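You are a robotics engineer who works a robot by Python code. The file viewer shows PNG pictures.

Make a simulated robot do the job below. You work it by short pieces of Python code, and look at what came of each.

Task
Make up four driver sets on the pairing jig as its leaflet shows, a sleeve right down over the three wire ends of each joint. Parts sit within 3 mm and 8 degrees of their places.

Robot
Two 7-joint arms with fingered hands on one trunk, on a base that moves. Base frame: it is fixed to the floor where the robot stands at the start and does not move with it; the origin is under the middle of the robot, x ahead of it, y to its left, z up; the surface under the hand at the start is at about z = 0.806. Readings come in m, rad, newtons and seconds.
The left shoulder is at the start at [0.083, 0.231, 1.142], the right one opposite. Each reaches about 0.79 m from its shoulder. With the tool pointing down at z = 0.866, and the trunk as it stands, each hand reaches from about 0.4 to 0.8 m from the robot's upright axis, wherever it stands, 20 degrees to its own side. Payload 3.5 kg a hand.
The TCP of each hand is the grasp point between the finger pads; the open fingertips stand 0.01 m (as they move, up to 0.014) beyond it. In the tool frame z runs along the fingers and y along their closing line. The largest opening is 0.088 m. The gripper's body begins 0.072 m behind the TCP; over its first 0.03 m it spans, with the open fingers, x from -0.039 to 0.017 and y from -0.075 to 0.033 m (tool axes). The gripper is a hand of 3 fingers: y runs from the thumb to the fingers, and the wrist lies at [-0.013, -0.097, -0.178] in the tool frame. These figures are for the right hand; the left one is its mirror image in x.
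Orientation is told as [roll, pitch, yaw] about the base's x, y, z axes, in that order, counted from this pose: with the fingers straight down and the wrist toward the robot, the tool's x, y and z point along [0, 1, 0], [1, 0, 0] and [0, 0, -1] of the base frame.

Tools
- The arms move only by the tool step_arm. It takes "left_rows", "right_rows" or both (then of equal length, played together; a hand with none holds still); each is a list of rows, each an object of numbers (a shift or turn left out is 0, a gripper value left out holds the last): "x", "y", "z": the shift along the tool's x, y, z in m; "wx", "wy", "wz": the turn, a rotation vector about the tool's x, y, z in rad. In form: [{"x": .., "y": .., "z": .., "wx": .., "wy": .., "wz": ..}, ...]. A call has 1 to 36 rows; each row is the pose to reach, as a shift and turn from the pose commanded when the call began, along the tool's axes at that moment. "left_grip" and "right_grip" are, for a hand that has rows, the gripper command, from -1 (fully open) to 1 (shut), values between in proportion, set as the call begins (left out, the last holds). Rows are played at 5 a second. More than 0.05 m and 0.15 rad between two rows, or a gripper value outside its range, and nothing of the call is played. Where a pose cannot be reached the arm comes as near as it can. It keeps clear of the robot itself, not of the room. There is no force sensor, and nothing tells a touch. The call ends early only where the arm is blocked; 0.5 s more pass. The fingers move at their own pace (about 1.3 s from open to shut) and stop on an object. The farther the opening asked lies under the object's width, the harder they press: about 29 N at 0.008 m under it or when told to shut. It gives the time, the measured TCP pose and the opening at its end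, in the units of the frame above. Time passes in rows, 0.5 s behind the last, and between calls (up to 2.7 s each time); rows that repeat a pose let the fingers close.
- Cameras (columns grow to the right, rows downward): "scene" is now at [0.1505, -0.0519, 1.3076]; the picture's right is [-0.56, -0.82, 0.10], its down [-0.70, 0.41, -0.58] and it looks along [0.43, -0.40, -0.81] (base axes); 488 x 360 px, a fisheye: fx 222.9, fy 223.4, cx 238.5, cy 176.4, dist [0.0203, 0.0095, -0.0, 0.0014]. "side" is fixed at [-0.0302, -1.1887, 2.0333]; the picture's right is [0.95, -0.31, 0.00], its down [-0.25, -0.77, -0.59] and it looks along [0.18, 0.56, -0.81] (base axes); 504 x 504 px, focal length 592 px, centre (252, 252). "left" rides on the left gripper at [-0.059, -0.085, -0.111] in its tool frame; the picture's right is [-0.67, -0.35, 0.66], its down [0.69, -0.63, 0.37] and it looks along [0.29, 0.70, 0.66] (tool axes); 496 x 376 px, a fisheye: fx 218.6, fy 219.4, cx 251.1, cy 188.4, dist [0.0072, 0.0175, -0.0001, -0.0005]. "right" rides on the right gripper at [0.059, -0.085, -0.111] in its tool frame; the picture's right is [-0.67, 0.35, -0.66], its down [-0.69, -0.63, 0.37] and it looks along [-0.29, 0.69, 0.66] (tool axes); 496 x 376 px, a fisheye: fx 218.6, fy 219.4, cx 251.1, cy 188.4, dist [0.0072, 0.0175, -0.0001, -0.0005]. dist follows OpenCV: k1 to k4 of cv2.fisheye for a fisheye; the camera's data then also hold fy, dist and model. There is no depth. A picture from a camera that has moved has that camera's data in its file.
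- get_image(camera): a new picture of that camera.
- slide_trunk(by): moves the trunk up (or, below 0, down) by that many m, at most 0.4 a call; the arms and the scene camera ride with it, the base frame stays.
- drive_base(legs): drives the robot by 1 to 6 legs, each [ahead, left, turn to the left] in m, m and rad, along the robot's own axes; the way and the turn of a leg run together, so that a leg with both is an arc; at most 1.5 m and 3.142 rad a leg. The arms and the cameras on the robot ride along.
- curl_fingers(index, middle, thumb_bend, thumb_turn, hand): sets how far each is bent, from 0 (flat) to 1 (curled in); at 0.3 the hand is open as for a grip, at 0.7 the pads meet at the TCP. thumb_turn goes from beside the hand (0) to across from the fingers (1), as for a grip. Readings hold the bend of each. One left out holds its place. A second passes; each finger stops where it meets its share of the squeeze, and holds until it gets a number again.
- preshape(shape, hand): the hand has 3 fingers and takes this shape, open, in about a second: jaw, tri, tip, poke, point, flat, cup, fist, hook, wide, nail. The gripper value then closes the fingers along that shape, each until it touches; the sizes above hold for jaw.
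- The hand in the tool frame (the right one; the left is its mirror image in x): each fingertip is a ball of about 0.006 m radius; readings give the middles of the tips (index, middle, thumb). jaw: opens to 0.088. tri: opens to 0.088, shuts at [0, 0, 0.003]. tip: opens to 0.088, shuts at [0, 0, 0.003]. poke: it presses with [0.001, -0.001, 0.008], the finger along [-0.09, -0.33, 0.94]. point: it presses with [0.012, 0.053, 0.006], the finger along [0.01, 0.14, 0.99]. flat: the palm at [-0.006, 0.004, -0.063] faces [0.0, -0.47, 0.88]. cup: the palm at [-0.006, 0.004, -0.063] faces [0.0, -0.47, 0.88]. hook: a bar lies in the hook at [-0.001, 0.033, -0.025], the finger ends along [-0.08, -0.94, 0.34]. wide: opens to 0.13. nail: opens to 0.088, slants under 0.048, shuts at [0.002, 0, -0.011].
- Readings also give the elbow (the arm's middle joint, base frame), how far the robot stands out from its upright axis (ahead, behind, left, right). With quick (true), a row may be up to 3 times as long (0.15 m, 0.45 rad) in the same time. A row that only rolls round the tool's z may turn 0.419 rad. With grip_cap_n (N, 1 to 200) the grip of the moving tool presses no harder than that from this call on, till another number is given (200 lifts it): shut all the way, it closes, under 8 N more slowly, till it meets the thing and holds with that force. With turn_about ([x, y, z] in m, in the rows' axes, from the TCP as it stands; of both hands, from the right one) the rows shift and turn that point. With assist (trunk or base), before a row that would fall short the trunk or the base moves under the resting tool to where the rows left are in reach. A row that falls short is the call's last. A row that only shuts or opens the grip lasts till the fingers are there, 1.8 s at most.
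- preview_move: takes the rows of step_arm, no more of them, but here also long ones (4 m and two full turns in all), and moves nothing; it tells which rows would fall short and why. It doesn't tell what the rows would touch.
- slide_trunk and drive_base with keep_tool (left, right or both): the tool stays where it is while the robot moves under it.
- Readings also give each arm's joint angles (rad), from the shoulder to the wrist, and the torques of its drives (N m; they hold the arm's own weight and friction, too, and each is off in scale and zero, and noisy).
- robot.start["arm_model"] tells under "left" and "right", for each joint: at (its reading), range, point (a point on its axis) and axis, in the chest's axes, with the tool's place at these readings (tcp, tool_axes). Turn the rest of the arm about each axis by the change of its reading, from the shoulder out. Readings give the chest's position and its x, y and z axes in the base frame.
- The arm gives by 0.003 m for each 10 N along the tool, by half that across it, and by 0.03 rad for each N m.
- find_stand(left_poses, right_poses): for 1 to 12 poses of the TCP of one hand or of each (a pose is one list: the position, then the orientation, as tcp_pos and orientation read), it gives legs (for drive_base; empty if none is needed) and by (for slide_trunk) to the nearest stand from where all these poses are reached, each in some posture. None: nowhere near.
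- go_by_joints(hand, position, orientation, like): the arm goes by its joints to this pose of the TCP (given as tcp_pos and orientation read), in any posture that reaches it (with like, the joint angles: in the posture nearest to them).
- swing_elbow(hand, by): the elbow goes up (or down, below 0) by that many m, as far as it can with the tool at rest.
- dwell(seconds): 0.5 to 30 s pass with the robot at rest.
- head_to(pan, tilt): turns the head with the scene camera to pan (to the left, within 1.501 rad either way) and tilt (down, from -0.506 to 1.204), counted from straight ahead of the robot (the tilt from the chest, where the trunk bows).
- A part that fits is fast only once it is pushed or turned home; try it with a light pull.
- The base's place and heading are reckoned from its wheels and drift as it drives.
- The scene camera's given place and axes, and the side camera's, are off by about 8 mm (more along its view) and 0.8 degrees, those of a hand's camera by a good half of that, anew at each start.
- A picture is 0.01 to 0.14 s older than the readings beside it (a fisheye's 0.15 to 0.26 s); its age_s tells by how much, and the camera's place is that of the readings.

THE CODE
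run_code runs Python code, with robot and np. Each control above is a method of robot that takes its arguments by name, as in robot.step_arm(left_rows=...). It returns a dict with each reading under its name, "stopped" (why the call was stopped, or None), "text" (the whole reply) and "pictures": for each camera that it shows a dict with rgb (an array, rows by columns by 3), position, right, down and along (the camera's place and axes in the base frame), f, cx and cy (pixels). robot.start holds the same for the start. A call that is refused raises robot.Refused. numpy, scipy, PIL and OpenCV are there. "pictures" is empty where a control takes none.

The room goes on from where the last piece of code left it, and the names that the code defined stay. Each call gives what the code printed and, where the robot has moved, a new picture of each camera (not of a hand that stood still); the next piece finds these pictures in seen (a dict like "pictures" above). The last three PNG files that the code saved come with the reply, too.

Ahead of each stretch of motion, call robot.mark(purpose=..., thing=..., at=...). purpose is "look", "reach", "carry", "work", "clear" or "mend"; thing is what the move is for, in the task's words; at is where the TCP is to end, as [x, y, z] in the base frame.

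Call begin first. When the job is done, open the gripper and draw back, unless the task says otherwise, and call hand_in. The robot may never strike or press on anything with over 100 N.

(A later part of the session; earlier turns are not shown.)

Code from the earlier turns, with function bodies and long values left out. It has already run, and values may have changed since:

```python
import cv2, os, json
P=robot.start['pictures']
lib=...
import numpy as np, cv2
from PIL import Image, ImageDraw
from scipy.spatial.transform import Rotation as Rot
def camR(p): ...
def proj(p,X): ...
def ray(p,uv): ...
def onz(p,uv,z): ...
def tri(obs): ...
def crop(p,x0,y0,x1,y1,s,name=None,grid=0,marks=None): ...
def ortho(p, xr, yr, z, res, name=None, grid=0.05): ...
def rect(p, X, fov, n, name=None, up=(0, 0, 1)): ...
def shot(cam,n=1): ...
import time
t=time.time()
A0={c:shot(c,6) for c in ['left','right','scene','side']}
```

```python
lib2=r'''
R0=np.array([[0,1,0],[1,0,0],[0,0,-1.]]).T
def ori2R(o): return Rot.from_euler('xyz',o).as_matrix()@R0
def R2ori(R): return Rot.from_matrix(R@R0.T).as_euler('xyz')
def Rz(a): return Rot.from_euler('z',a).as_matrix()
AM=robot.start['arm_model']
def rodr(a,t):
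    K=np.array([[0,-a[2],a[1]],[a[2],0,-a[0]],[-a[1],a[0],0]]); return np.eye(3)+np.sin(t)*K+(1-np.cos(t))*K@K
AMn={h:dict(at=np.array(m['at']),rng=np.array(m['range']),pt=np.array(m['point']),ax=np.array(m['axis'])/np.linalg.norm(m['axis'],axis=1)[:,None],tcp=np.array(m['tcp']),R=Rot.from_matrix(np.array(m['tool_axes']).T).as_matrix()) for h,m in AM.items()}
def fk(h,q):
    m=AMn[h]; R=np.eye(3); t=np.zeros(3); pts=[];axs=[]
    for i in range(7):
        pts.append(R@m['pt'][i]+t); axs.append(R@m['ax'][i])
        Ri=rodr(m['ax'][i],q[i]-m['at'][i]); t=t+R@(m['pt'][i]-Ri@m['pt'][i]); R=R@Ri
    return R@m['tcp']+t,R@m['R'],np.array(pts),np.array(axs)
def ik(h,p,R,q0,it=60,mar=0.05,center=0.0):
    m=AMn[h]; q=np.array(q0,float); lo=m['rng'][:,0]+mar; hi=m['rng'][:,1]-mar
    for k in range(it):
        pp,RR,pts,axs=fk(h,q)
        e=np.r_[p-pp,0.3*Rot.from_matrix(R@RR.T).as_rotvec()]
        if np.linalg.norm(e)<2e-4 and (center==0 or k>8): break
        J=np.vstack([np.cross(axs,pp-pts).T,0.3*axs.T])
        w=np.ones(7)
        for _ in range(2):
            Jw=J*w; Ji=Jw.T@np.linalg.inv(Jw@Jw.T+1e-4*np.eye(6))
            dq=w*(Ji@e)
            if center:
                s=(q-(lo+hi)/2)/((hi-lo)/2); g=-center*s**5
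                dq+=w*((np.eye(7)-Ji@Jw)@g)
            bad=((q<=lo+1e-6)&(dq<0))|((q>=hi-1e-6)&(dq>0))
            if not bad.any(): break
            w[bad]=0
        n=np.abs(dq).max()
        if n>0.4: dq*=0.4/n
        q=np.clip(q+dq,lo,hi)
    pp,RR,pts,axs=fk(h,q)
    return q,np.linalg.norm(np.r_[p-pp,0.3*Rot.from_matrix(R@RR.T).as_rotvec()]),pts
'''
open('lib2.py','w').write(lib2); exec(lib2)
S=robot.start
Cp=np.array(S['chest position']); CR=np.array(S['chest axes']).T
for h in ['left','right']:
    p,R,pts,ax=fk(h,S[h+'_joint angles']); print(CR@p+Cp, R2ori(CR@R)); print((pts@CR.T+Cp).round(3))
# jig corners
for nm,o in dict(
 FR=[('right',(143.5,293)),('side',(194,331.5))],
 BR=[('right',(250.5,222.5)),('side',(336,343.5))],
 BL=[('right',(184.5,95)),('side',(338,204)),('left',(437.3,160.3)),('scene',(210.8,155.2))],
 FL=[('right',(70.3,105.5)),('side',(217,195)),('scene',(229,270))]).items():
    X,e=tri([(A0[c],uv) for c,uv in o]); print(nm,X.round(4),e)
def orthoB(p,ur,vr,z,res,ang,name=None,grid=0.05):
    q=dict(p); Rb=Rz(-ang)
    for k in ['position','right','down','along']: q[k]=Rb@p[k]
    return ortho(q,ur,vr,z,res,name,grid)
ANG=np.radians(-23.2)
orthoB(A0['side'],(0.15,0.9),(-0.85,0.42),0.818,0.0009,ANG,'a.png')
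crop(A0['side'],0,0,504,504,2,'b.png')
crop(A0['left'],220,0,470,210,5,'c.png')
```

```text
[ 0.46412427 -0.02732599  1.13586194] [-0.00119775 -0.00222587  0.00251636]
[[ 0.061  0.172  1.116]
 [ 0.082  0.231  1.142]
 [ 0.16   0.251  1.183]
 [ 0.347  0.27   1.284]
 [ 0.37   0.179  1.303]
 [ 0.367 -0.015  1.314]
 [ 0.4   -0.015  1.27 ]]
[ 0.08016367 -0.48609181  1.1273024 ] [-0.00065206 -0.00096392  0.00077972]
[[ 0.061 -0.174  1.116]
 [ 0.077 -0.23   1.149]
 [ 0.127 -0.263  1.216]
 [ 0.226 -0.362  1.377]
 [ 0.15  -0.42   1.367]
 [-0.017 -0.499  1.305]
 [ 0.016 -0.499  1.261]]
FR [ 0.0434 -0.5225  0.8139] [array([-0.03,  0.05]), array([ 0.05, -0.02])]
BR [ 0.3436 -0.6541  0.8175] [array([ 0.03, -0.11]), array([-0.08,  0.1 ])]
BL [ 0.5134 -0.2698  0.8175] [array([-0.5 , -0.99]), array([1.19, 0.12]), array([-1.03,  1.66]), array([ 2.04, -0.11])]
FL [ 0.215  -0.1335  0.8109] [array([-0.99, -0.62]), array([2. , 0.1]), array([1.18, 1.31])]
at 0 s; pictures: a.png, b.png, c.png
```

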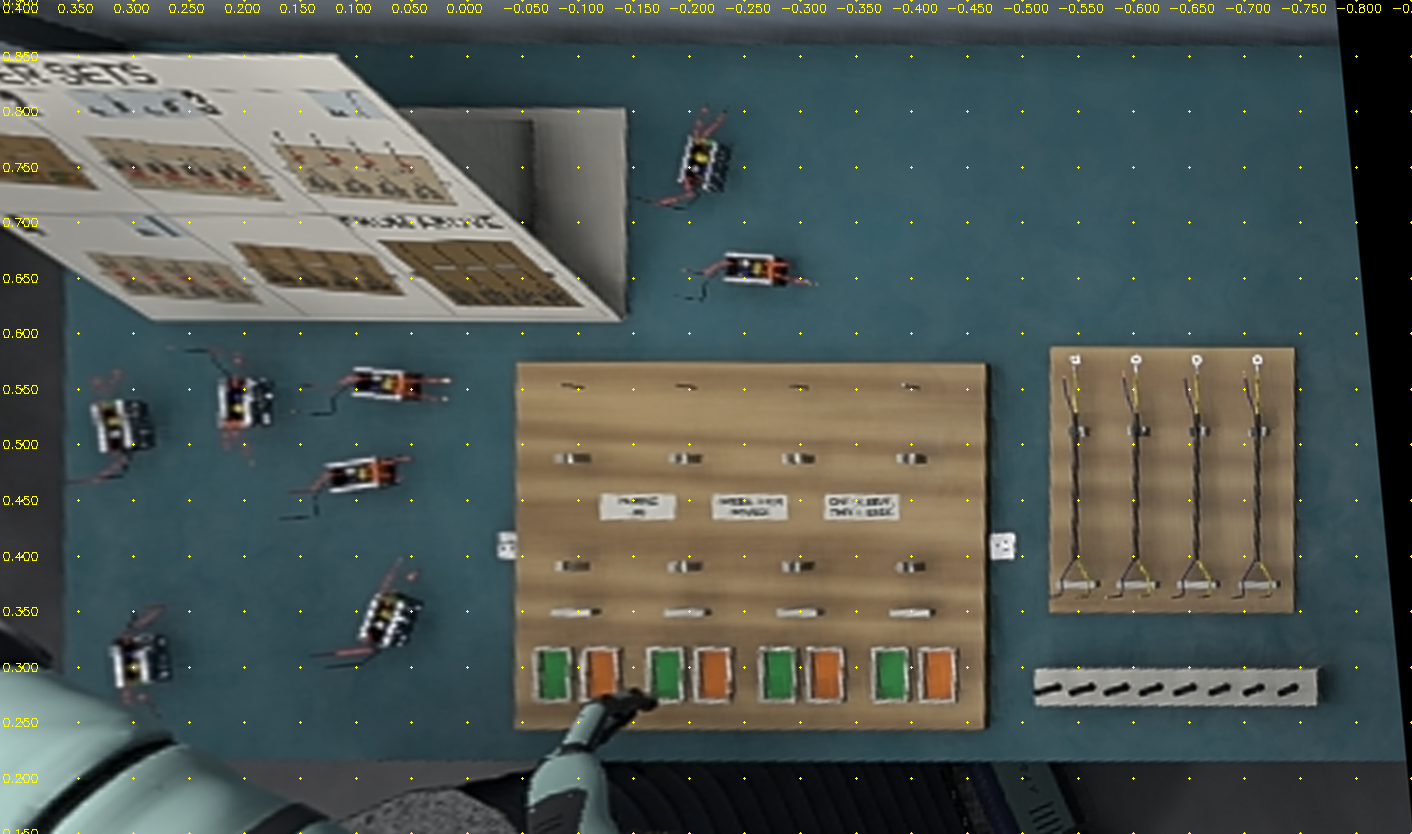

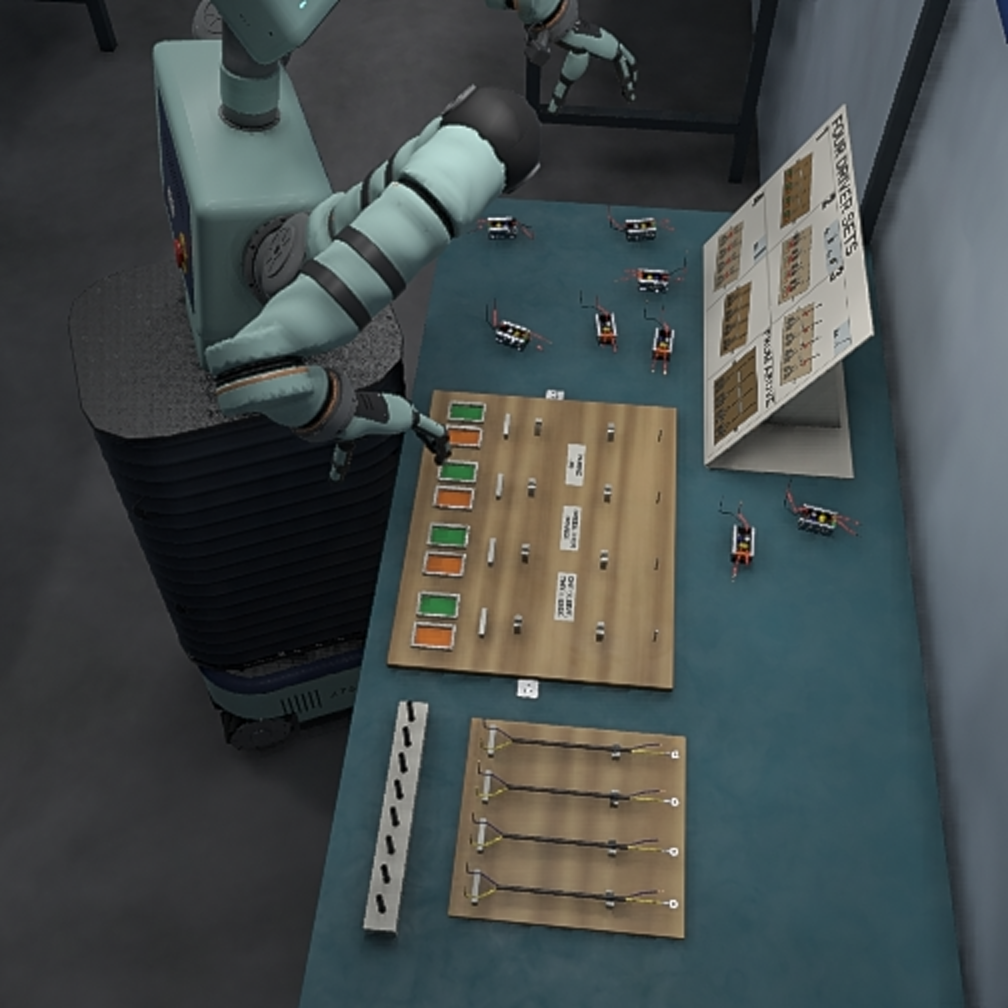

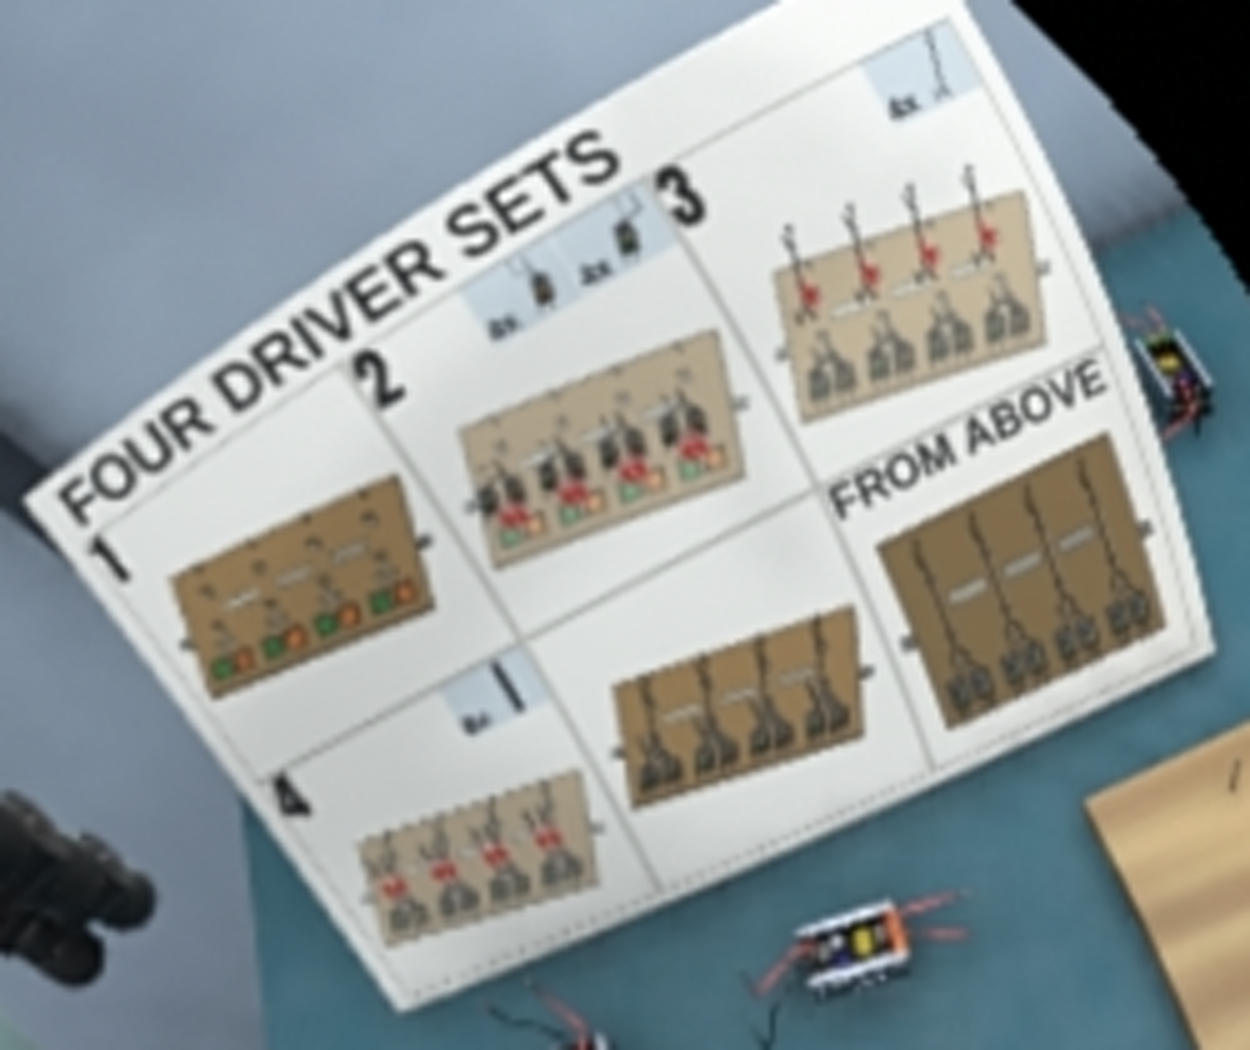

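```python
crop(A0['side'],230,98,355,195,10,'a.png',grid=10)
crop(A0['scene'],70,148,195,280,9,'b.png',grid=10)
a=crop(A0['side'],355,238,435,295,10,grid=10); b=crop(A0['scene'],235,98,295,145,12,grid=10)
def hcat(ims,name=None):
    H=max(i.shape[0] for i in ims); c=np.hstack([np.pad(i,((0,H-i.shape[0]),(0,4),(0,0))) for i in ims])
    if name: Image.fromarray(c).save(name)
    return c
def vcat(ims,name=None):
    W=max(i.shape[1] for i in ims); c=np.vstack([np.pad(i,((0,4),(0,W-i.shape[1]),(0,0))) for i in ims])
    if name: Image.fromarray(c).save(name)
    return c
hcat([a,b],'c.png')
for o in ([('side',(436,167.5)),('scene',(239.3,45))],[('side',(422,52.5)),('scene',(92,55.5)),('left',(224.5,99.5))],[('side',(352.5,232.5)),('scene',(238.5,145)),('left',(462.5,130)),('right',(204,118.5))]):
    X,e=tri([(A0[c],uv) for c,uv in o]); print((Rz(-ANG)@X).round(3),e)
```

```text
[ 0.766 -0.136  1.069] [array([ 0.02, -0.04]), array([0.02, 0.03])]
[0.762 0.273 1.076] [array([-0.32,  1.29]), array([1.74, 0.97]), array([-4.41, -0.21])]
[ 0.616 -0.134  0.81 ] [array([0.65, 0.14]), array([ 1.22, -0.04]), array([-0.54,  1.85]), array([ 0.35, -0.76])]
at 0 s; pictures: a.png, b.png, c.png
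```

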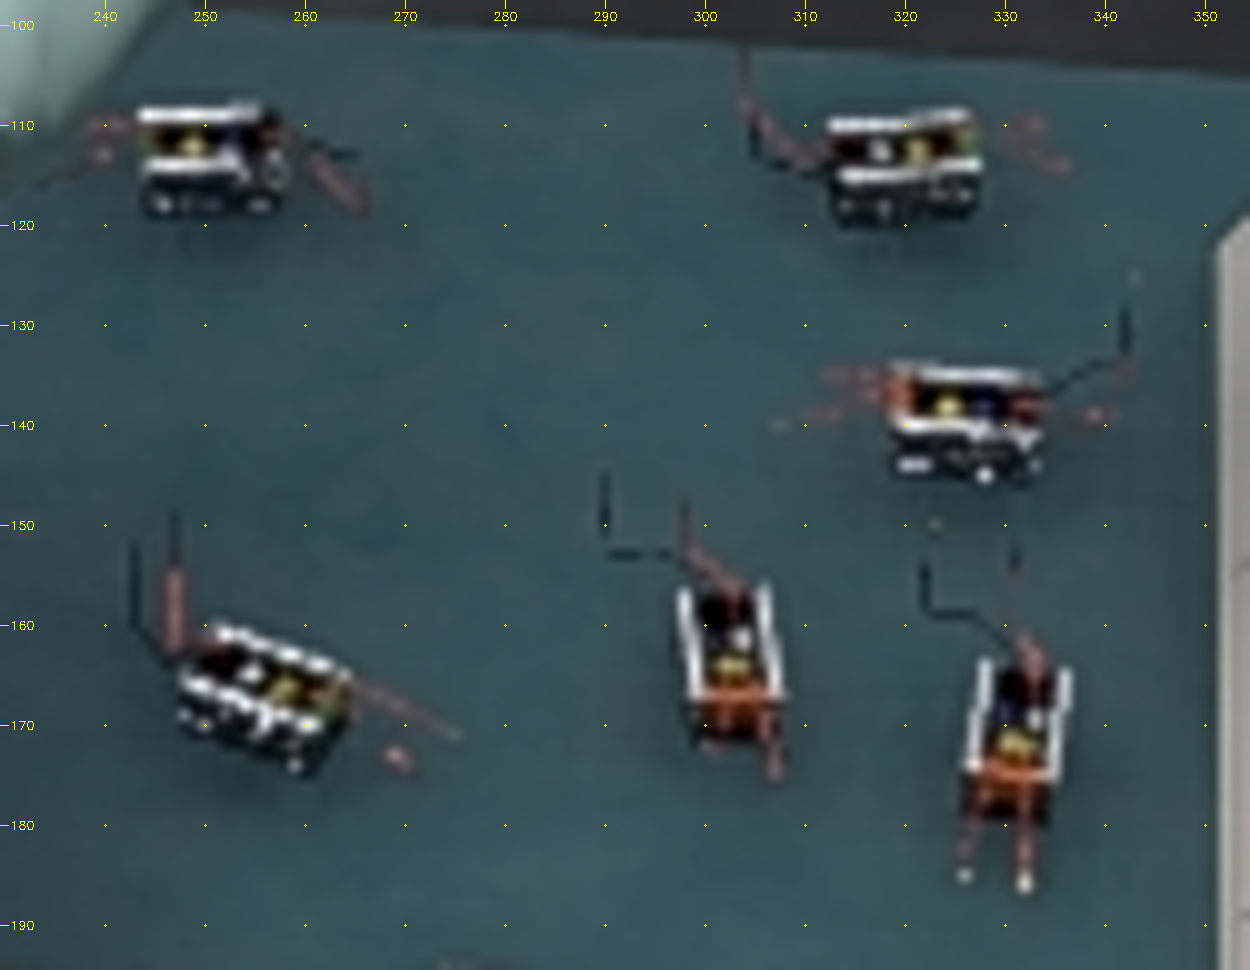

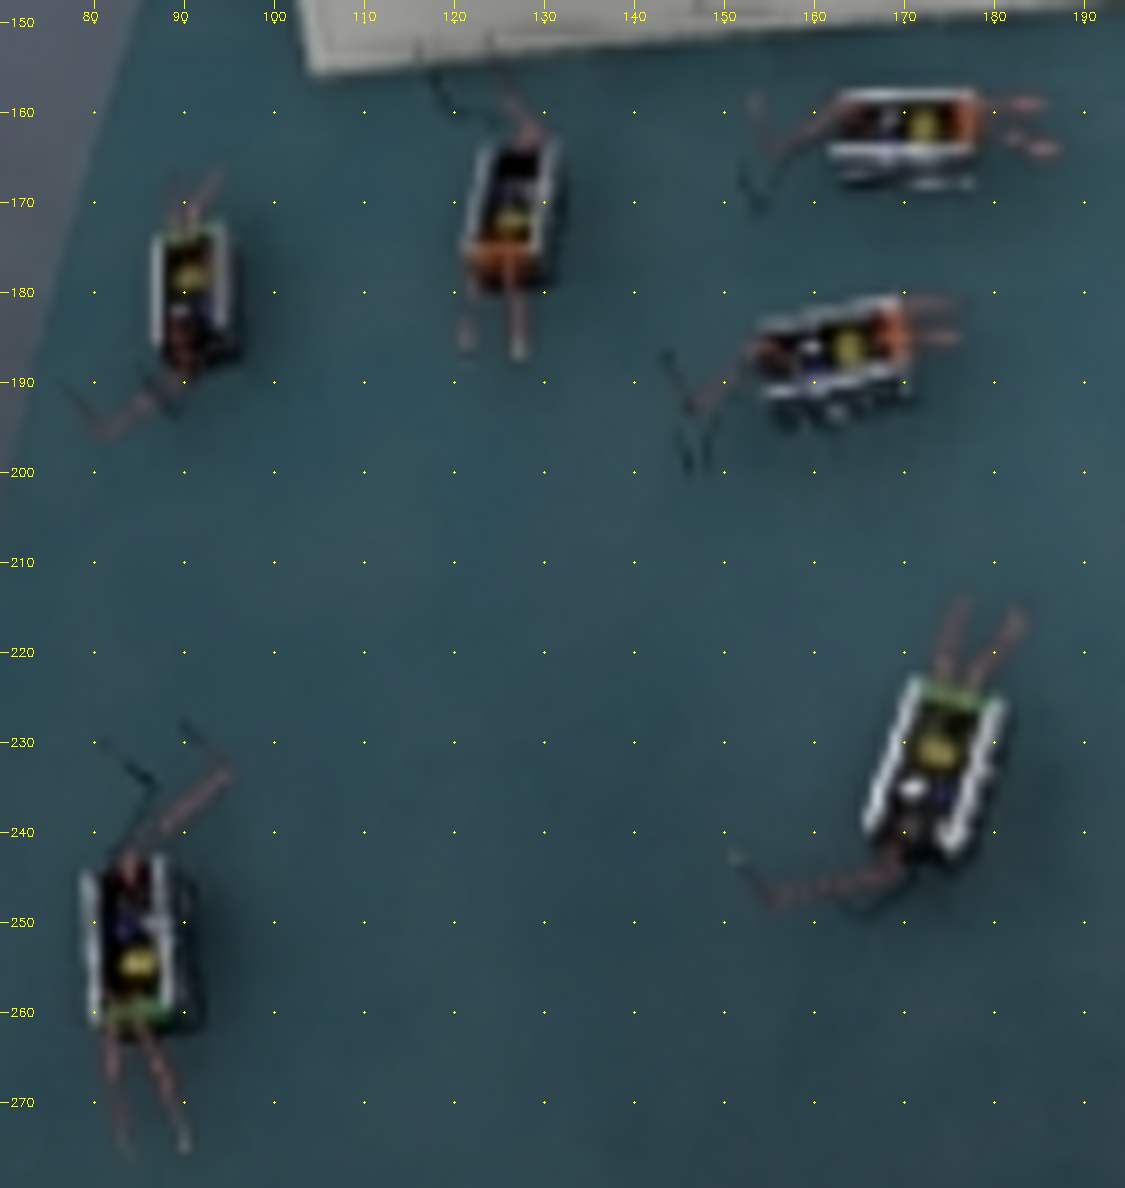

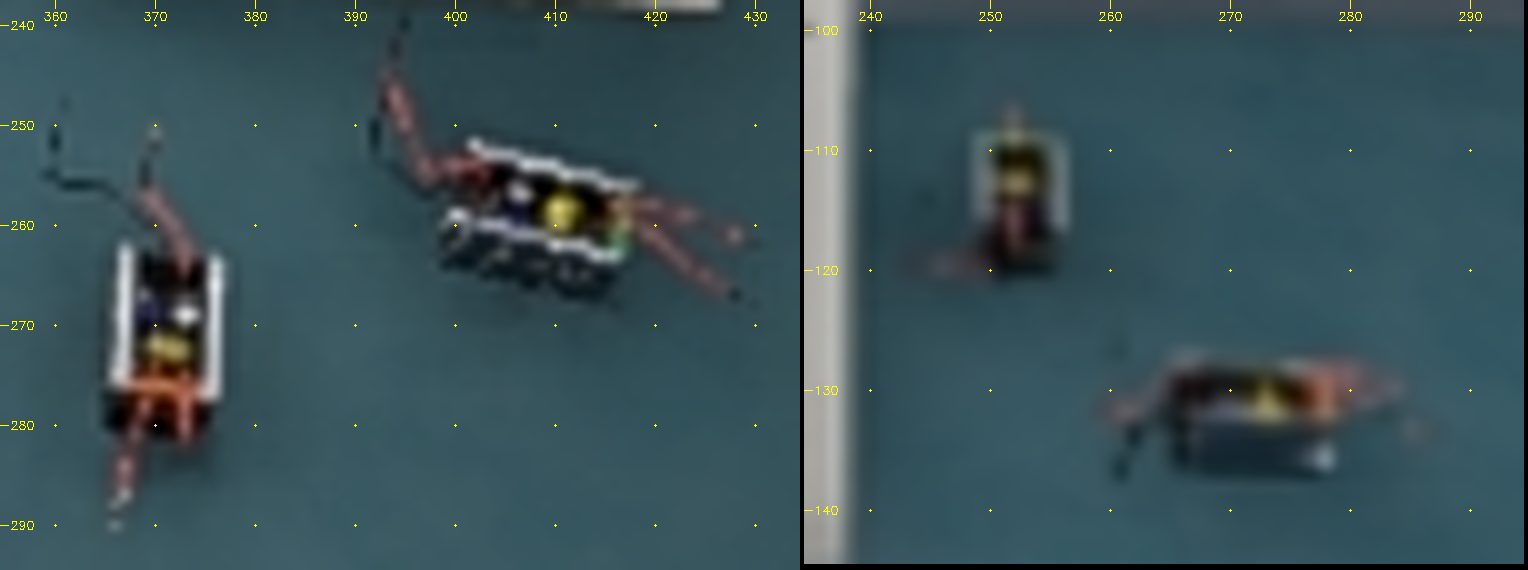

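```python
from scipy.optimize import least_squares
obs=dict(
 FR=[('right',(143.5,293)),('side',(194,331.5))],
 BR=[('right',(250.5,222.5)),('side',(336,343.5))],
 BL=[('right',(184.5,95)),('side',(338,204)),('left',(437.3,160.3)),('scene',(210.8,155.2))],
 FL=[('right',(70.3,105.5)),('side',(217,195)),('scene',(229,270))],
 LF=[('side',(352.5,232.5)),('scene',(238.5,145)),('left',(462.5,130)),('right',(204,118.5))],
 LT=[('side',(436,167.5)),('scene',(239.3,45))],
 LL=[('side',(422,52.5)),('scene',(92,55.5)),('left',(224.5,99.5))],
 LB=[('side',(351,122)),('scene',(104,156)),('left',(299.7,202))],
 D1=[('side',(321.2,112.4)),('scene',(90.5,178.2)),('left',(294.4,238.5))],
 D2=[('side',(324.3,138)),('scene',(126.3,172)),('left',(337.6,219.8))],
 D3=[('side',(331.2,171.7)),('scene',(172.2,161.5)),('left',(392.2,187.7))],
 D4=[('side',(302.7,163.9)),('scene',(163.8,186)),('left',(394.3,229.2))],
 D5=[('side',(258,166.3)),('scene',(173.7,231)),('left',(421.4,292.1))],
 D6=[('side',(248.7,112)),('scene',(84.9,254.5)),('left',(312.2,335))],
 D7=[('side',(410.7,258.8)),('scene',(252.3,112.6))],
 D8=[('side',(371.3,272.1)),('scene',(273.1,131))])
def adj(p,d):
    q=dict(p); R=Rot.from_rotvec(d[3:]).as_matrix(); q['position']=p['position']+d[:3]
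    for k in['right','down','along']: q[k]=R@p[k]
    return q
cams=['left','right','scene','side']; names=list(obs)
X0=np.array([tri([(A0[c],uv) for c,uv in obs[n]])[0] for n in names])
def res(x):
    C={c:adj(A0[c],x[6*i:6*i+6]) for i,c in enumerate(cams)}; X=x[24:].reshape(-1,3); r=[]
    for n,Xi in zip(names,X):
        for c,uv in obs[n]: r+=list((proj(C[c],Xi)-uv)/0.4)
    for i,c in enumerate(cams):
        s=0.55 if i<2 else 1
        r+=list(x[6*i:6*i+3]/(0.005*s))+list(x[6*i+3:6*i+6]/(0.008*s))
    r+=list((X[8:,2]-X[8:,2].mean())/0.0005)+list((X[:4,2]-X[:4,2].mean())/0.0005)+[(X[4,2]-0.807)/0.002,(X[7,2]-0.807)/0.002]
    return np.array(r)
s=least_squares(res,np.r_[np.zeros(24),X0.ravel()]); print(s.x[:24].reshape(4,6).round(4),np.sqrt(np.mean(s.fun**2)))
B0={c:adj(A0[c],s.x[6*i:6*i+6]) for i,c in enumerate(cams)}; XB=dict(zip(names,s.x[24:].reshape(-1,3)))
for n in names: print(n,XB[n].round(4),(Rz(-ANG)@XB[n]).round(4))
print([np.degrees(np.arctan2(*(XB[a]-XB[b])[[1,0]])) for a,b in [('BL','FL'),('BR','FR'),('BL','BR'),('FL','FR')]])
zt=XB['D1'][2]
orthoB(B0['left'],(0.25,0.62),(0.0,0.38),zt,0.0004,ANG,'a.png',grid=0.02)
orthoB(B0['side'],(0.6,0.82),(-0.33,-0.13),zt,0.0004,ANG,'b.png',grid=0.02)
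```

```text
[[-0.0016  0.0012  0.0058  0.003   0.001   0.0057]
 [ 0.0026 -0.0026 -0.0024 -0.0022 -0.0005 -0.0021]
 [ 0.0005 -0.002  -0.0045 -0.0174  0.0053  0.0022]
 [-0.004   0.0067  0.0026 -0.0075  0.0002 -0.0128]] 0.625365584915139
FR [ 0.0467 -0.5262  0.8118] [ 0.2502 -0.4652  0.8118]
BR [ 0.3479 -0.6598  0.812 ] [ 0.5797 -0.4694  0.812 ]
BL [ 0.5174 -0.2763  0.8117] [ 0.5844 -0.0501  0.8117]
FL [ 0.2172 -0.1429  0.8119] [ 0.2559 -0.0458  0.8119]
LF [ 0.5173 -0.3734  0.8054] [ 0.6226 -0.1394  0.8054]
LT [ 0.6554 -0.4362  1.0661] [ 0.7743 -0.1427  1.0661]
LL [ 0.8268 -0.0498  1.065 ] [0.7796 0.28   1.065 ]
LB [0.6869 0.0116 0.807 ] [0.6268 0.2813 0.807 ]
D1 [0.6132 0.0687 0.8177] [0.5365 0.3047 0.8177]
D2 [ 0.5782 -0.0366  0.8177] [0.5459 0.1942 0.8177]
D3 [ 0.5456 -0.1662  0.8176] [0.5669 0.0622 0.8176]
D4 [ 0.481  -0.1129  0.8177] [0.4866 0.0857 0.8177]
D5 [ 0.3576 -0.0816  0.8176] [0.3608 0.0658 0.8176]
D6 [0.4047 0.1403 0.8177] [0.3167 0.2884 0.8177]
D7 [ 0.6178 -0.504   0.8175] [ 0.7664 -0.2198  0.8175]
D8 [ 0.5068 -0.5089  0.8175] [ 0.6663 -0.2681  0.8175]
[np.float64(-23.960057618173924), np.float64(-23.923796148605444), np.float64(66.15390097935285), np.float64(66.02767261523925)]
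at 0 s; pictures: a.png, b.png
```

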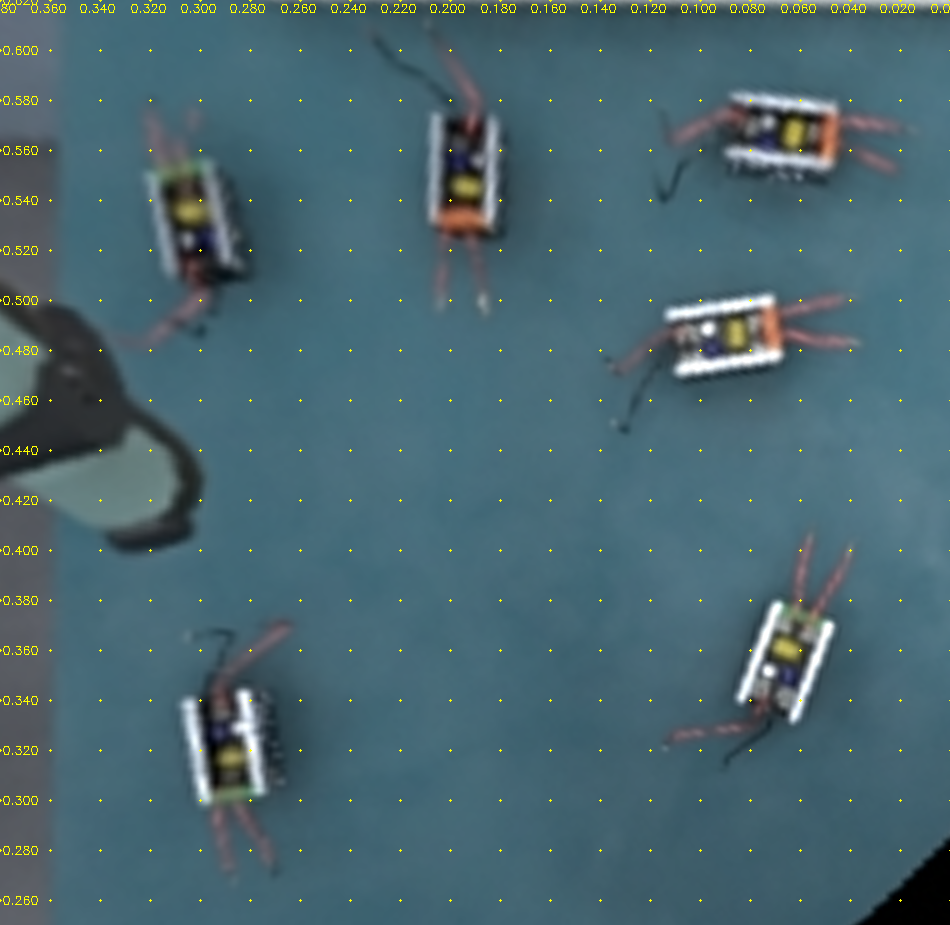

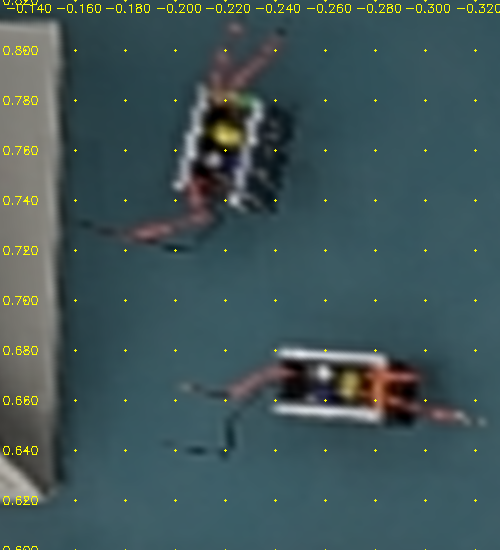

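```python
ANG=np.radians(-23.9)
def toB(X): return Rz(-ANG)@np.asarray(X,float)
def toW(X): return Rz(ANG)@np.asarray(X,float)
_o=lambda u,v: toB(Rz(np.radians(-23.2))@np.array([u,v,0]))[:2]
DRV=dict(D1=(_o(.533,.304),194.4,'g'),D2=(_o(.552,.195),0.7,'o'),D3=(_o(.568,.067),84.7,'o'),D4=(_o(.486,.091),98.7,'o'),D5=(_o(.355,.067),162.7,'g'),D6=(_o(.322,.290),9.7,'g'),D7=(_o(.762,-.218),167.7,'g'),D8=(_o(.667,-.263),87.7,'o'))
print({k:v[0].round(3) for k,v in DRV.items()})
rng=np.random.default_rng(0)
def chest_local(st,p,R,dz=0):
    u0,v0,hd=st; Rb=Rz(np.radians(hd))
    pl=Rb.T@(np.asarray(p)-[u0,v0,0]); Rl=Rb.T@R
    return CR.T@(pl-Cp-[0,0,dz]),CR.T@Rl
def sols(h,st,p,R,n=12,dz=0,mar=0.08):
    pc,Rc=chest_local(st,p,R,dz); m=AMn[h]; out=[]
    for i in range(n):
        q,e,pts=ik(h,pc,Rc,rng.uniform(m['rng'][:,0],m['rng'][:,1]),it=40,mar=mar)
        if e<1e-3:
            el=CR@pts[3]+Cp
            if el[2]+dz>0.95: out.append(q)
    return out
def Ry(yaw): return Rz(np.radians(yaw))@R0
t=time.time()
for st in [(-0.05,-0.15,0),(-0.12,-0.15,0)]:
    print(st)
    for h,nm,p in [('left','D1',DRV['D1'][0]),('left','D3',DRV['D3'][0]),('left','D5',DRV['D5'][0]),('left','D6',DRV['D6'][0]),('left','n1',(0.3,-0.08)),('left','n6',(0.3,-0.32)),('right','n1',(0.3,-0.08)),('right','n8',(0.3,-0.42)),('right','D8',DRV['D8'][0]),('right','pin1',(0.47,-0.1))]:
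        print(h,nm,[y for y in range(-180,180,30) if sols(h,st,[p[0],p[1],0.825],Ry(y),n=5)])
print(time.time()-t)
```

```text
{'D1': array([0.529, 0.31 ]), 'D2': array([0.55 , 0.202]), 'D3': array([0.567, 0.074]), 'D4': array([0.485, 0.097]), 'D5': array([0.354, 0.071]), 'D6': array([0.318, 0.294]), 'D7': array([ 0.765, -0.209]), 'D8': array([ 0.67 , -0.255])}
(-0.05, -0.15, 0)
left D1 [-60, -30, 0, 60, 90, 120]
left D3 [-90, -60, -30, 0, 60, 90]
left D5 [-180, -150, -120, -90, -60, -30, 30, 90, 120, 150]
left D6 [-180, -150, -120, -60, -30, 0, 30, 60, 90, 120, 150]
left n1 [-180, -150, -120, -90, 0, 30, 60, 90, 120, 150]
left n6 [-180, -150, -120, -90, 0, 30, 60]
right n1 [-180, -150, -120, -30, 0, 60, 120, 150]
right n8 [-180, -150, 60, 90, 120, 150]
right D8 [-30, 0, 30]
right pin1 [-90, -30, 0, 30, 90, 120]
(-0.12, -0.15, 0)
left D1 [-30, 0, 30, 60, 90]
left D3 [-60, -30, 0, 30, 60]
left D5 [-180, -150, -90, -60, -30, 60, 90]
left D6 [-180, -150, -120, -90, -60, -30, 0, 30, 60, 90, 120, 150]
left n1 [-180, -150, -90, 0, 30, 90, 120]
left n6 [-150, -120, -90, -60, 0, 30]
right n1 [-180, -120, -90, -60, -30, 0, 60, 90, 120, 150]
right n8 [-180, -150, -90, 60, 90, 120, 150]
right D8 []
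right pin1 [-60, -30, 30, 90]
9.298171043395996
at 0 s; pictures: none, as the robot has not moved
```

```python
def pose(u,v,z,yaw): return list(toW([u,v,z]))+[0,0,float(np.radians(yaw)+ANG)]
for h in ['left','right']:
  for y in (78,-102):
    try:
        r=robot.find_stand(**{h+'_poses':[pose(*DRV['D7'][0],0.82,y),pose(*DRV['D7'][0],0.88,y)]}); print(h,y,r['text'])
    except Exception as e: print(h,y,e)
```

```text
left 78 legs: [[-0.075, -0.45, 0.0], [0.0, 0.0, -0.524]]
by: -0.1
left -102 legs: [[0.0, -0.15, 0.0], [0.0, 0.0, -1.571]]
by: -0.1
right 78 legs: [[0.075, -0.075, 0.0]]
by: -0.1
right -102 legs: [[0.075, -0.075, 0.0]]
by: -0.1
at 0 s; pictures: scene, side
```

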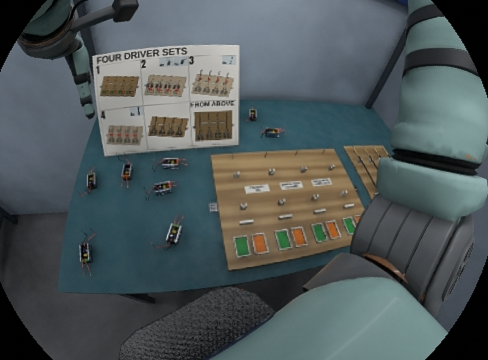

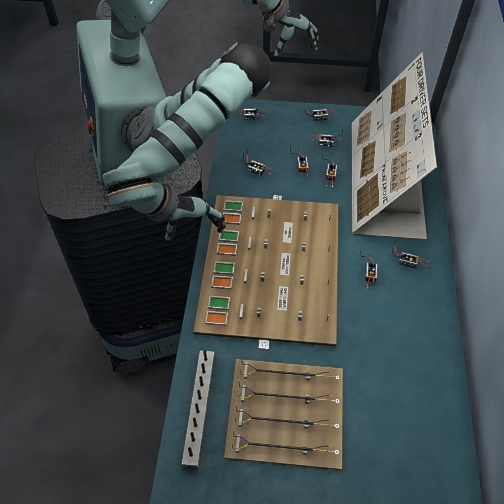

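```python
lib3=r'''
def rodv(a,t):
    K=np.array([[0,-a[2],a[1]],[a[2],0,-a[0]],[-a[1],a[0],0]]); return np.eye(3)+np.sin(t)[:,None,None]*K+(1-np.cos(t))[:,None,None]*(K@K)
def fk4(h,Q):
    m=AMn[h]; n=len(Q); R=np.tile(np.eye(3),(n,1,1)); t=np.zeros((n,3)); pts=[];axs=[]
    for i in range(4):
        pts.append(R@m['pt'][i]+t); axs.append(R@m['ax'][i])
        Ri=rodv(m['ax'][i],Q[:,i]-m['at'][i]); t=t+np.einsum('nij,nj->ni',R,m['pt'][i]-Ri@m['pt'][i]); R=R@Ri
    return R@m['pt'][5]+t,R,np.stack(pts,1),np.stack(axs,1)
wrap=lambda a:(a+np.pi)%(2*np.pi)-np.pi
def sub1(a,p,q):
    p=p-np.outer(p@a,a); q=q-np.outer(q@a,a); return np.arctan2(np.cross(p,q)@a,(p*q).sum(1))
def allik(h,pc,Rc,n=48,mar=0.06):
    m=AMn[h]; W=pc+Rc@m['R'].T@(m['pt'][5]-m['tcp'])
    g=np.linspace(m['rng'][2,0]+mar,m['rng'][2,1]-mar,n)
    Q=np.array([[a,b,c,1.4] for a,b in[(0.3,0.3),(1.8,0.3),(0.5,1.5),(2.2,1.5)] for c in g])
    for it in range(25):
        w,R,pts,axs=fk4(h,Q); J=np.cross(axs,w[:,None]-pts)[:,[0,1,3]].transpose(0,2,1)
        d=np.linalg.solve(J.transpose(0,2,1)@J+1e-5*np.eye(3),np.einsum('nji,nj->ni',J,W-w)[...,None])[...,0]
        d*=np.minimum(1,0.5/np.maximum(np.abs(d).max(1),1e-9))[:,None]; Q[:,[0,1,3]]+=d
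        Q[:,3]=np.clip(Q[:,3],0.25,2.7)
    Q[:,0]=wrap(Q[:,0]-0.9)+0.9; Q[:,1]=wrap(Q[:,1]-1.1)+1.1
    w,R,pts,axs=fk4(h,Q); ok=(np.linalg.norm(w-W,axis=1)<5e-4)&(Q>m['rng'][:4,0]+mar-1e-9).all(1)&(Q<m['rng'][:4,1]-mar+1e-9).all(1)
    if not ok.any(): return np.zeros((0,7)),np.zeros((0,3))
    Q=Q[ok];R=R[ok];E=pts[ok,3]; _,iu=np.unique(Q.round(2),axis=0,return_index=True); Q=Q[iu];R=R[iu];E=E[iu]
    M=R.transpose(0,2,1)@(Rc@m['R'].T); a5,a6,a7=m['ax'][4:]
    q=M@a7; c=a5@a6; al=(c*(a6@a7)-q@a5)/(c*c-1); be=(c*(q@a5)-a6@a7)/(c*c-1); cr=np.cross(a5,a6)
    g2=(1-al**2-be**2-2*al*be*c)/(cr@cr); out=[];eo=[]
    for sg in(1,-1):
        z=np.outer(al,a5)+np.outer(be,a6)+sg*np.outer(np.sqrt(np.maximum(g2,0)),cr)
        t6=sub1(a6,np.tile(a7,(len(z),1)),z); t5=sub1(a5,z,q)
        N=(rodv(a5,t5)@rodv(a6,t6)).transpose(0,2,1)@M; t7=sub1(a7,np.tile(a5,(len(z),1)),N@a5)
        Wq=wrap(np.stack([t5,t6,t7],1)+m['at'][4:]); k=(g2>0)&(np.abs(Wq)<m['rng'][4:,1]-mar).all(1)
        out.append(np.hstack([Q,Wq])[k]); eo.append(E[k])
    return np.vstack(out),np.vstack(eo)
def margin(h,Q):
    r=AMn[h]['rng']; return np.minimum(Q-r[:,0],r[:,1]-Q).min(-1)
'''
open('lib3.py','w').write(lib3); exec(lib3)
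def sols(h,st,p,R,dz=0,n=48):
    pc,Rc=chest_local(st,p,R,dz); Q,E=allik(h,pc,Rc,n)
    if not len(Q): return Q,E
    El=E@CR.T+Cp+[0,0,dz]; sg=1 if h=='left' else -1
    ok=(El[:,2]>0.95)&((sg*El[:,1]>0.24)|(El[:,0]>0.25))
    return Q[ok],El[ok]
def best(h,st,p,R,dz=0):
    Q,E=sols(h,st,p,R,dz); out=[]
    for s_ in(1,-1):
        k=np.where(Q[:,5]*s_>0)[0] if len(Q) else []
        if len(k): i=k[np.argmax(margin(h,Q[k]))]; out.append('%s n%d m%.2f ez%.2f'%(Q[i].round(1).tolist(),len(k),margin(h,Q[i]),E[i,2]))
    return out
for st in [(-0.05,-0.03,0)]:
    for k,(p,hd,c) in DRV.items():
        h='right' if k in('D7','D8') else 'left'
        print(h,k,round(hd-90),best(h,st,[*p,0.82],Ry(hd-90)))
    for h in['left','right']:
      for v in(-0.075,-0.22,-0.32,-0.42):
        for y in(-90,90): print(h,'nest',v,y,best(h,st,[0.3,v,0.83],Ry(y)))
hcat([orthoB(B0[c],(0.42,0.48),(-0.42,-0.1),0.812,0.00025,ANG,grid=0) for c in['side']]+[],'a.png')
vcat([orthoB(B0[c],(0.42,0.48),(-0.42,-0.1),0.812,0.00025,ANG,grid=0) for c in['side','right','scene']],'a.png')
```

```text
left D1 104 ['[1.7, 0.8, -2.0, 1.1, -2.2, 1.8, -1.2] n30 m0.59 ez1.14', '[1.1, -0.1, 0.8, 1.1, -0.5, -2.1, 2.1] n21 m0.28 ez0.95']
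left D2 -89 ['[1.4, 0.9, -1.5, 0.9, -1.1, 1.3, 1.2] n44 m0.88 ez1.09', '[1.0, 0.6, -0.3, 0.9, 2.0, -1.9, -0.7] n41 m0.87 ez0.98']
left D3 -5 ['[1.8, 0.7, -2.1, 1.5, -2.3, 0.7, -1.7] n13 m0.49 ez1.18', '[1.2, 0.7, -1.0, 1.5, 1.0, -1.4, 1.4] n18 m1.03 ez1.01']
left D4 9 ['[2.0, 0.7, -2.3, 1.9, -2.6, 1.0, -1.2] n8 m0.27 ez1.23', '[1.0, 0.7, -0.9, 1.9, 1.0, -1.9, 1.9] n16 m0.65 ez0.97']
left D5 73 ['[1.9, 0.5, -2.0, 1.9, -2.2, 1.8, -0.6] n9 m0.58 ez1.18', '[1.7, 0.5, -1.8, 1.9, 2.1, -2.2, -2.5] n8 m0.53 ez1.13']
left D6 -80 ['[0.1, 1.2, -0.1, 2.0, -1.9, 1.5, 1.7] n32 m0.54 ez1.00', '[0.1, 1.2, -0.1, 2.0, 2.1, -1.5, -0.6] n28 m0.54 ez1.00']
right D7 78 []
right D8 -2 ['[1.7, 0.7, -2.0, 0.9, -1.7, 0.6, -2.5] n39 m0.53 ez1.12', '[1.5, 0.7, -1.5, 0.9, 1.5, -0.8, 1.0] n48 m0.85 ez1.09']
left nest -0.075 -90 ['[2.0, 0.6, -2.1, 2.0, -2.4, 0.2, -2.3] n9 m0.48 ez1.21', '[1.0, 0.5, -1.0, 2.0, 1.5, -1.4, 0.3] n13 m0.48 ez0.95']
left nest -0.075 90 ['[1.8, 0.1, -1.7, 1.5, -2.3, 2.3, -0.6] n8 m0.47 ez1.11', '[1.9, 0.1, -1.8, 1.5, 2.5, -2.1, -2.2] n6 m0.33 ez1.14']
left nest -0.22 -90 ['[2.3, 0.0, -2.2, 1.6, 1.5, 0.1, 0.6] n9 m0.38 ez1.23', '[1.6, 0.2, -1.5, 1.6, 1.5, -0.8, 0.5] n13 m0.64 ez1.08']
left nest -0.22 90 []
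left nest -0.32 -90 ['[1.4, -0.2, -1.1, 1.1, -2.4, 1.2, 2.7] n9 m0.21 ez1.00', '[1.7, -0.1, -1.5, 1.1, 1.7, -0.8, 0.2] n12 m0.30 ez1.09']
left nest -0.32 90 []
left nest -0.42 -90 []
left nest -0.42 90 []
right nest -0.075 -90 ['[1.9, 0.3, -1.9, 1.8, -2.0, 1.9, -0.4] n9 m0.68 ez1.17', '[1.9, 0.3, -1.9, 1.8, 2.4, -1.9, -2.3] n8 m0.47 ez1.17']
right nest -0.075 90 ['[0.9, 0.8, -0.9, 2.2, -2.3, 1.3, 2.5] n11 m0.33 ez0.97', '[0.9, 0.8, -0.9, 2.2, 1.6, -1.3, 0.1] n15 m0.33 ez0.97']
right nest -0.22 -90 ['[2.0, 0.7, -2.2, 2.2, -2.0, 1.6, -0.3] n9 m0.32 ez1.23', '[2.0, 0.7, -2.2, 2.2, 2.1, -1.6, -2.4] n10 m0.32 ez1.23']
right nest -0.22 90 ['[0.4, 1.0, -0.4, 2.2, -2.1, 1.5, 2.0] n21 m0.31 ez0.96', '[0.4, 1.0, -0.4, 2.2, 1.9, -1.5, -0.3] n20 m0.31 ez0.96']
right nest -0.32 -90 ['[2.0, 1.0, -2.3, 2.3, -2.3, 1.7, -0.4] n9 m0.20 ez1.22', '[2.0, 1.0, -2.3, 2.3, 1.8, -1.7, -2.6] n12 m0.20 ez1.22']
right nest -0.32 90 ['[0.2, 1.1, -0.1, 2.1, -2.0, 1.7, 1.6] n32 m0.44 ez0.97', '[0.2, 1.1, -0.1, 2.1, 2.2, -1.7, -0.5] n29 m0.44 ez0.97']
right nest -0.42 -90 ['[1.9, 1.4, -2.3, 2.3, -2.6, 1.7, -0.8] n8 m0.20 ez1.21', '[0.6, 1.4, -0.8, 2.3, 1.9, -2.5, -2.7] n18 m0.21 ez1.07']
right nest -0.42 90 ['[0.0, 1.3, 0.1, 1.8, -1.8, 1.7, 1.2] n31 m0.68 ez1.02', '[0.0, 1.1, 0.2, 1.8, 2.4, -1.9, -0.7] n25 m0.49 ez0.98']
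at 0 s; pictures: a.png
```

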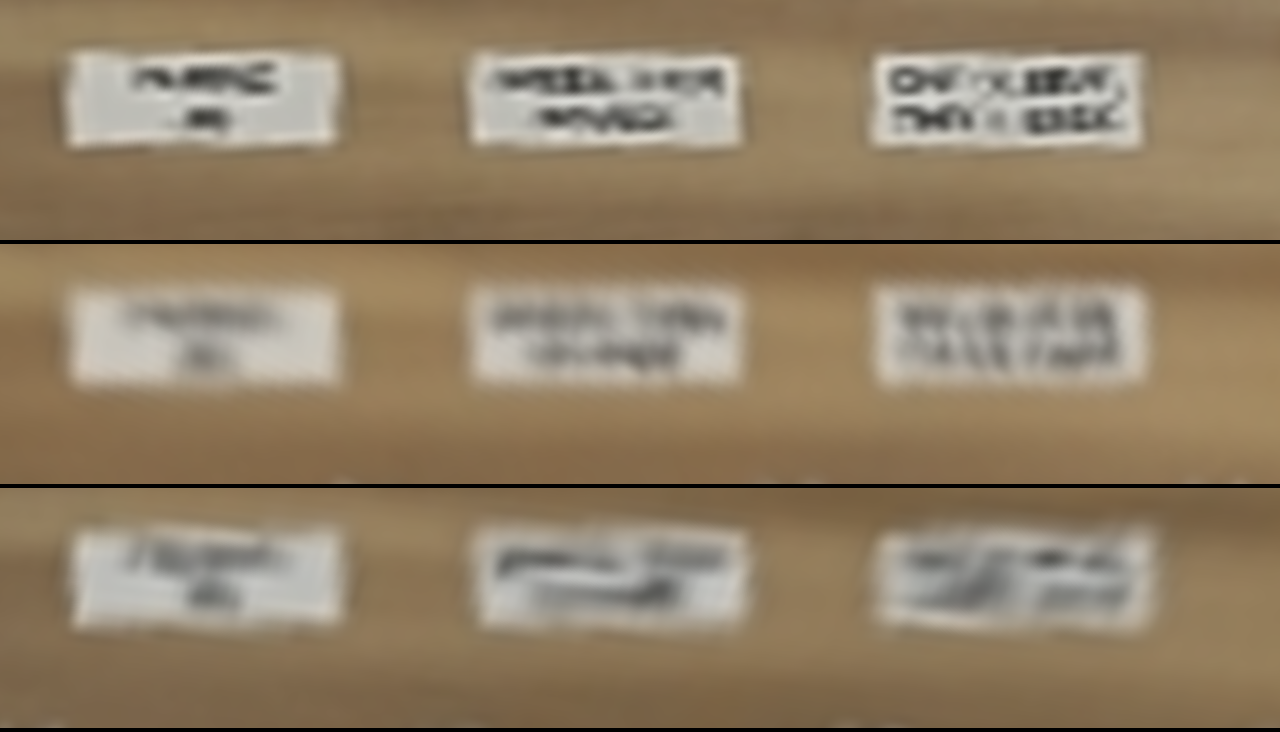

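```python
def Rt(yaw,tilt=0,roll=0): return Ry(yaw)@Rot.from_euler('y',np.radians(tilt)).as_matrix()@Rot.from_euler('x',np.radians(roll)).as_matrix()
st0=(0,0,23.9)
for tl in(0,-10,-15,-20,-25,-30):
    R=Rt(78,tl); print(tl,R[:,2].round(2),best('right',st0,[*DRV['D7'][0],0.815],R))
    print('    place',best('right',(-0.08,-0.03,0),[0.3,-0.38,0.825],Rt(-90,tl)))
    print('    place',best('right',(-0.08,-0.03,0),[0.3,-0.08,0.825],Rt(-90,tl)))
def rowsto(h,cur,targets):
    p0,R_0=cur; rows=[]
    for p,R in targets:
        d=R_0.T@(np.asarray(p)-p0); w=Rot.from_matrix(R_0.T@R).as_rotvec()
        rows.append(dict(x=float(d[0]),y=float(d[1]),z=float(d[2]),wx=float(w[0]),wy=float(w[1]),wz=float(w[2])))
    return rows
cur=(np.array(S['right_tcp_pos']),ori2R(S['right_orientation']))
for tl in (0,-15):
  tg=[(toW([0.5,-0.33,0.92]),Rz(ANG)@Rt(20)),(toW([0.7,-0.24,0.88]),Rz(ANG)@Rt(70,tl)),(toW([*DRV['D7'][0],0.82]),Rz(ANG)@Rt(78,tl))]
  print(robot.preview_move(right_rows=rowsto('right',cur,tg))['text'])
```

```text
0 [ 0.  0. -1.] []
    place ['[1.8, 1.3, -2.2, 2.2, -2.5, 1.8, -0.7] n9 m0.30 ez1.20', '[1.0, 1.3, -1.1, 2.2, 2.0, -2.5, -2.6] n15 m0.29 ez1.07']
    place ['[1.9, 0.3, -1.9, 1.8, -2.1, 2.0, -0.5] n10 m0.70 ez1.16', '[1.9, 0.3, -1.9, 1.8, 2.4, -2.0, -2.3] n8 m0.49 ez1.16']
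-10 [ 0.17 -0.04 -0.98] ['[1.3, 1.1, -1.5, 0.5, -0.8, 1.2, 1.1] n42 m0.46 ez1.08', '[1.3, 0.6, 1.5, 0.5, 0.2, -1.8, -1.3] n41 m0.46 ez1.04']
    place ['[1.8, 1.2, -2.1, 2.1, -2.4, 1.9, -1.0] n10 m0.41 ez1.19', '[1.1, 1.3, -1.2, 2.1, 2.2, -2.6, -2.7] n9 m0.31 ez1.08']
    place ['[1.8, 0.4, -1.8, 1.6, -2.1, 2.1, -0.8] n10 m0.72 ez1.14', '[1.9, 0.3, -1.9, 1.6, 2.5, -2.0, -2.5] n7 m0.36 ez1.16']
-15 [ 0.25 -0.05 -0.97] ['[1.3, 1.2, -1.5, 0.7, -0.7, 1.0, 1.2] n42 m0.70 ez1.09', '[1.2, 0.5, 1.5, 0.7, 0.3, -1.9, -1.4] n41 m0.70 ez1.02']
    place ['[1.8, 1.2, -2.1, 2.0, -2.3, 1.9, -1.1] n11 m0.47 ez1.19', '[1.2, 1.3, -1.3, 2.0, 2.2, -2.5, -2.7] n7 m0.27 ez1.10']
    place ['[1.9, 0.3, -1.9, 1.6, -1.9, 2.0, -0.8] n10 m0.70 ez1.16', '[1.8, 0.4, -1.8, 1.6, 2.6, -2.2, -2.5] n6 m0.29 ez1.13']
-20 [ 0.33 -0.07 -0.94] ['[1.2, 1.3, -1.5, 0.9, -0.7, 0.8, 1.2] n43 m0.85 ez1.10', '[1.0, 0.4, 1.1, 0.9, 0.8, -1.9, -1.3] n42 m0.85 ez0.97']
    place ['[1.7, 1.2, -2.0, 2.0, -2.3, 2.0, -1.2] n11 m0.53 ez1.17', '[1.2, 1.2, -1.3, 2.0, 2.3, -2.6, -2.7] n5 m0.27 ez1.09']
    place ['[1.8, 0.3, -1.9, 1.5, -1.9, 2.1, -0.9] n10 m0.70 ez1.15', '[1.8, 0.3, -1.8, 1.5, 2.7, -2.2, -2.6] n6 m0.21 ez1.13']
-25 [ 0.41 -0.09 -0.91] ['[1.2, 1.3, -1.5, 1.0, -0.6, 0.6, 1.2] n41 m0.97 ez1.11', '[0.7, 1.0, -0.3, 1.0, 1.8, -1.1, -1.1] n35 m0.95 ez1.00']
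    place ['[1.7, 1.2, -2.0, 1.9, -2.3, 2.0, -1.3] n10 m0.57 ez1.17', '[1.3, 1.2, -1.4, 1.9, 2.4, -2.6, -2.8] n4 m0.19 ez1.10']
    place ['[1.8, 0.3, -1.9, 1.4, -1.9, 2.1, -1.1] n10 m0.70 ez1.14', '[1.7, 0.3, -1.8, 1.4, 2.7, -2.3, -2.6] n4 m0.13 ez1.12']
-30 [ 0.49 -0.1  -0.87] ['[1.1, 1.3, -1.4, 1.1, -0.7, 0.5, 1.3] n37 m1.07 ez1.10', '[0.6, 1.0, -0.3, 1.1, 1.8, -1.0, -1.1] n32 m1.05 ez0.99']
    place ['[1.7, 1.1, -2.0, 1.8, -2.3, 2.1, -1.5] n10 m0.59 ez1.16', '[1.3, 1.2, -1.4, 1.8, 2.5, -2.7, -2.8] n4 m0.20 ez1.10']
    place ['[1.8, 0.3, -1.9, 1.4, -1.9, 2.2, -1.2] n10 m0.66 ez1.13']
right hand would fall short: row 3 (row 3: the arm is stretched; short by 0.023 m and 0.035 rad; the last pose is in reach with the trunk moved by -0.15 m; with assist the robot looks for a place from which the rows are in reach)
right fingertips at the last pose, as now bent (base frame): [[0.638, -0.457, 0.821], [0.65, -0.465, 0.82], [0.584, -0.54, 0.822]]
every row is in reach
right fingertips at the last pose, as now bent (base frame): [[0.639, -0.458, 0.82], [0.65, -0.465, 0.822], [0.584, -0.54, 0.822]]
at 0 s; pictures: scene, side
```

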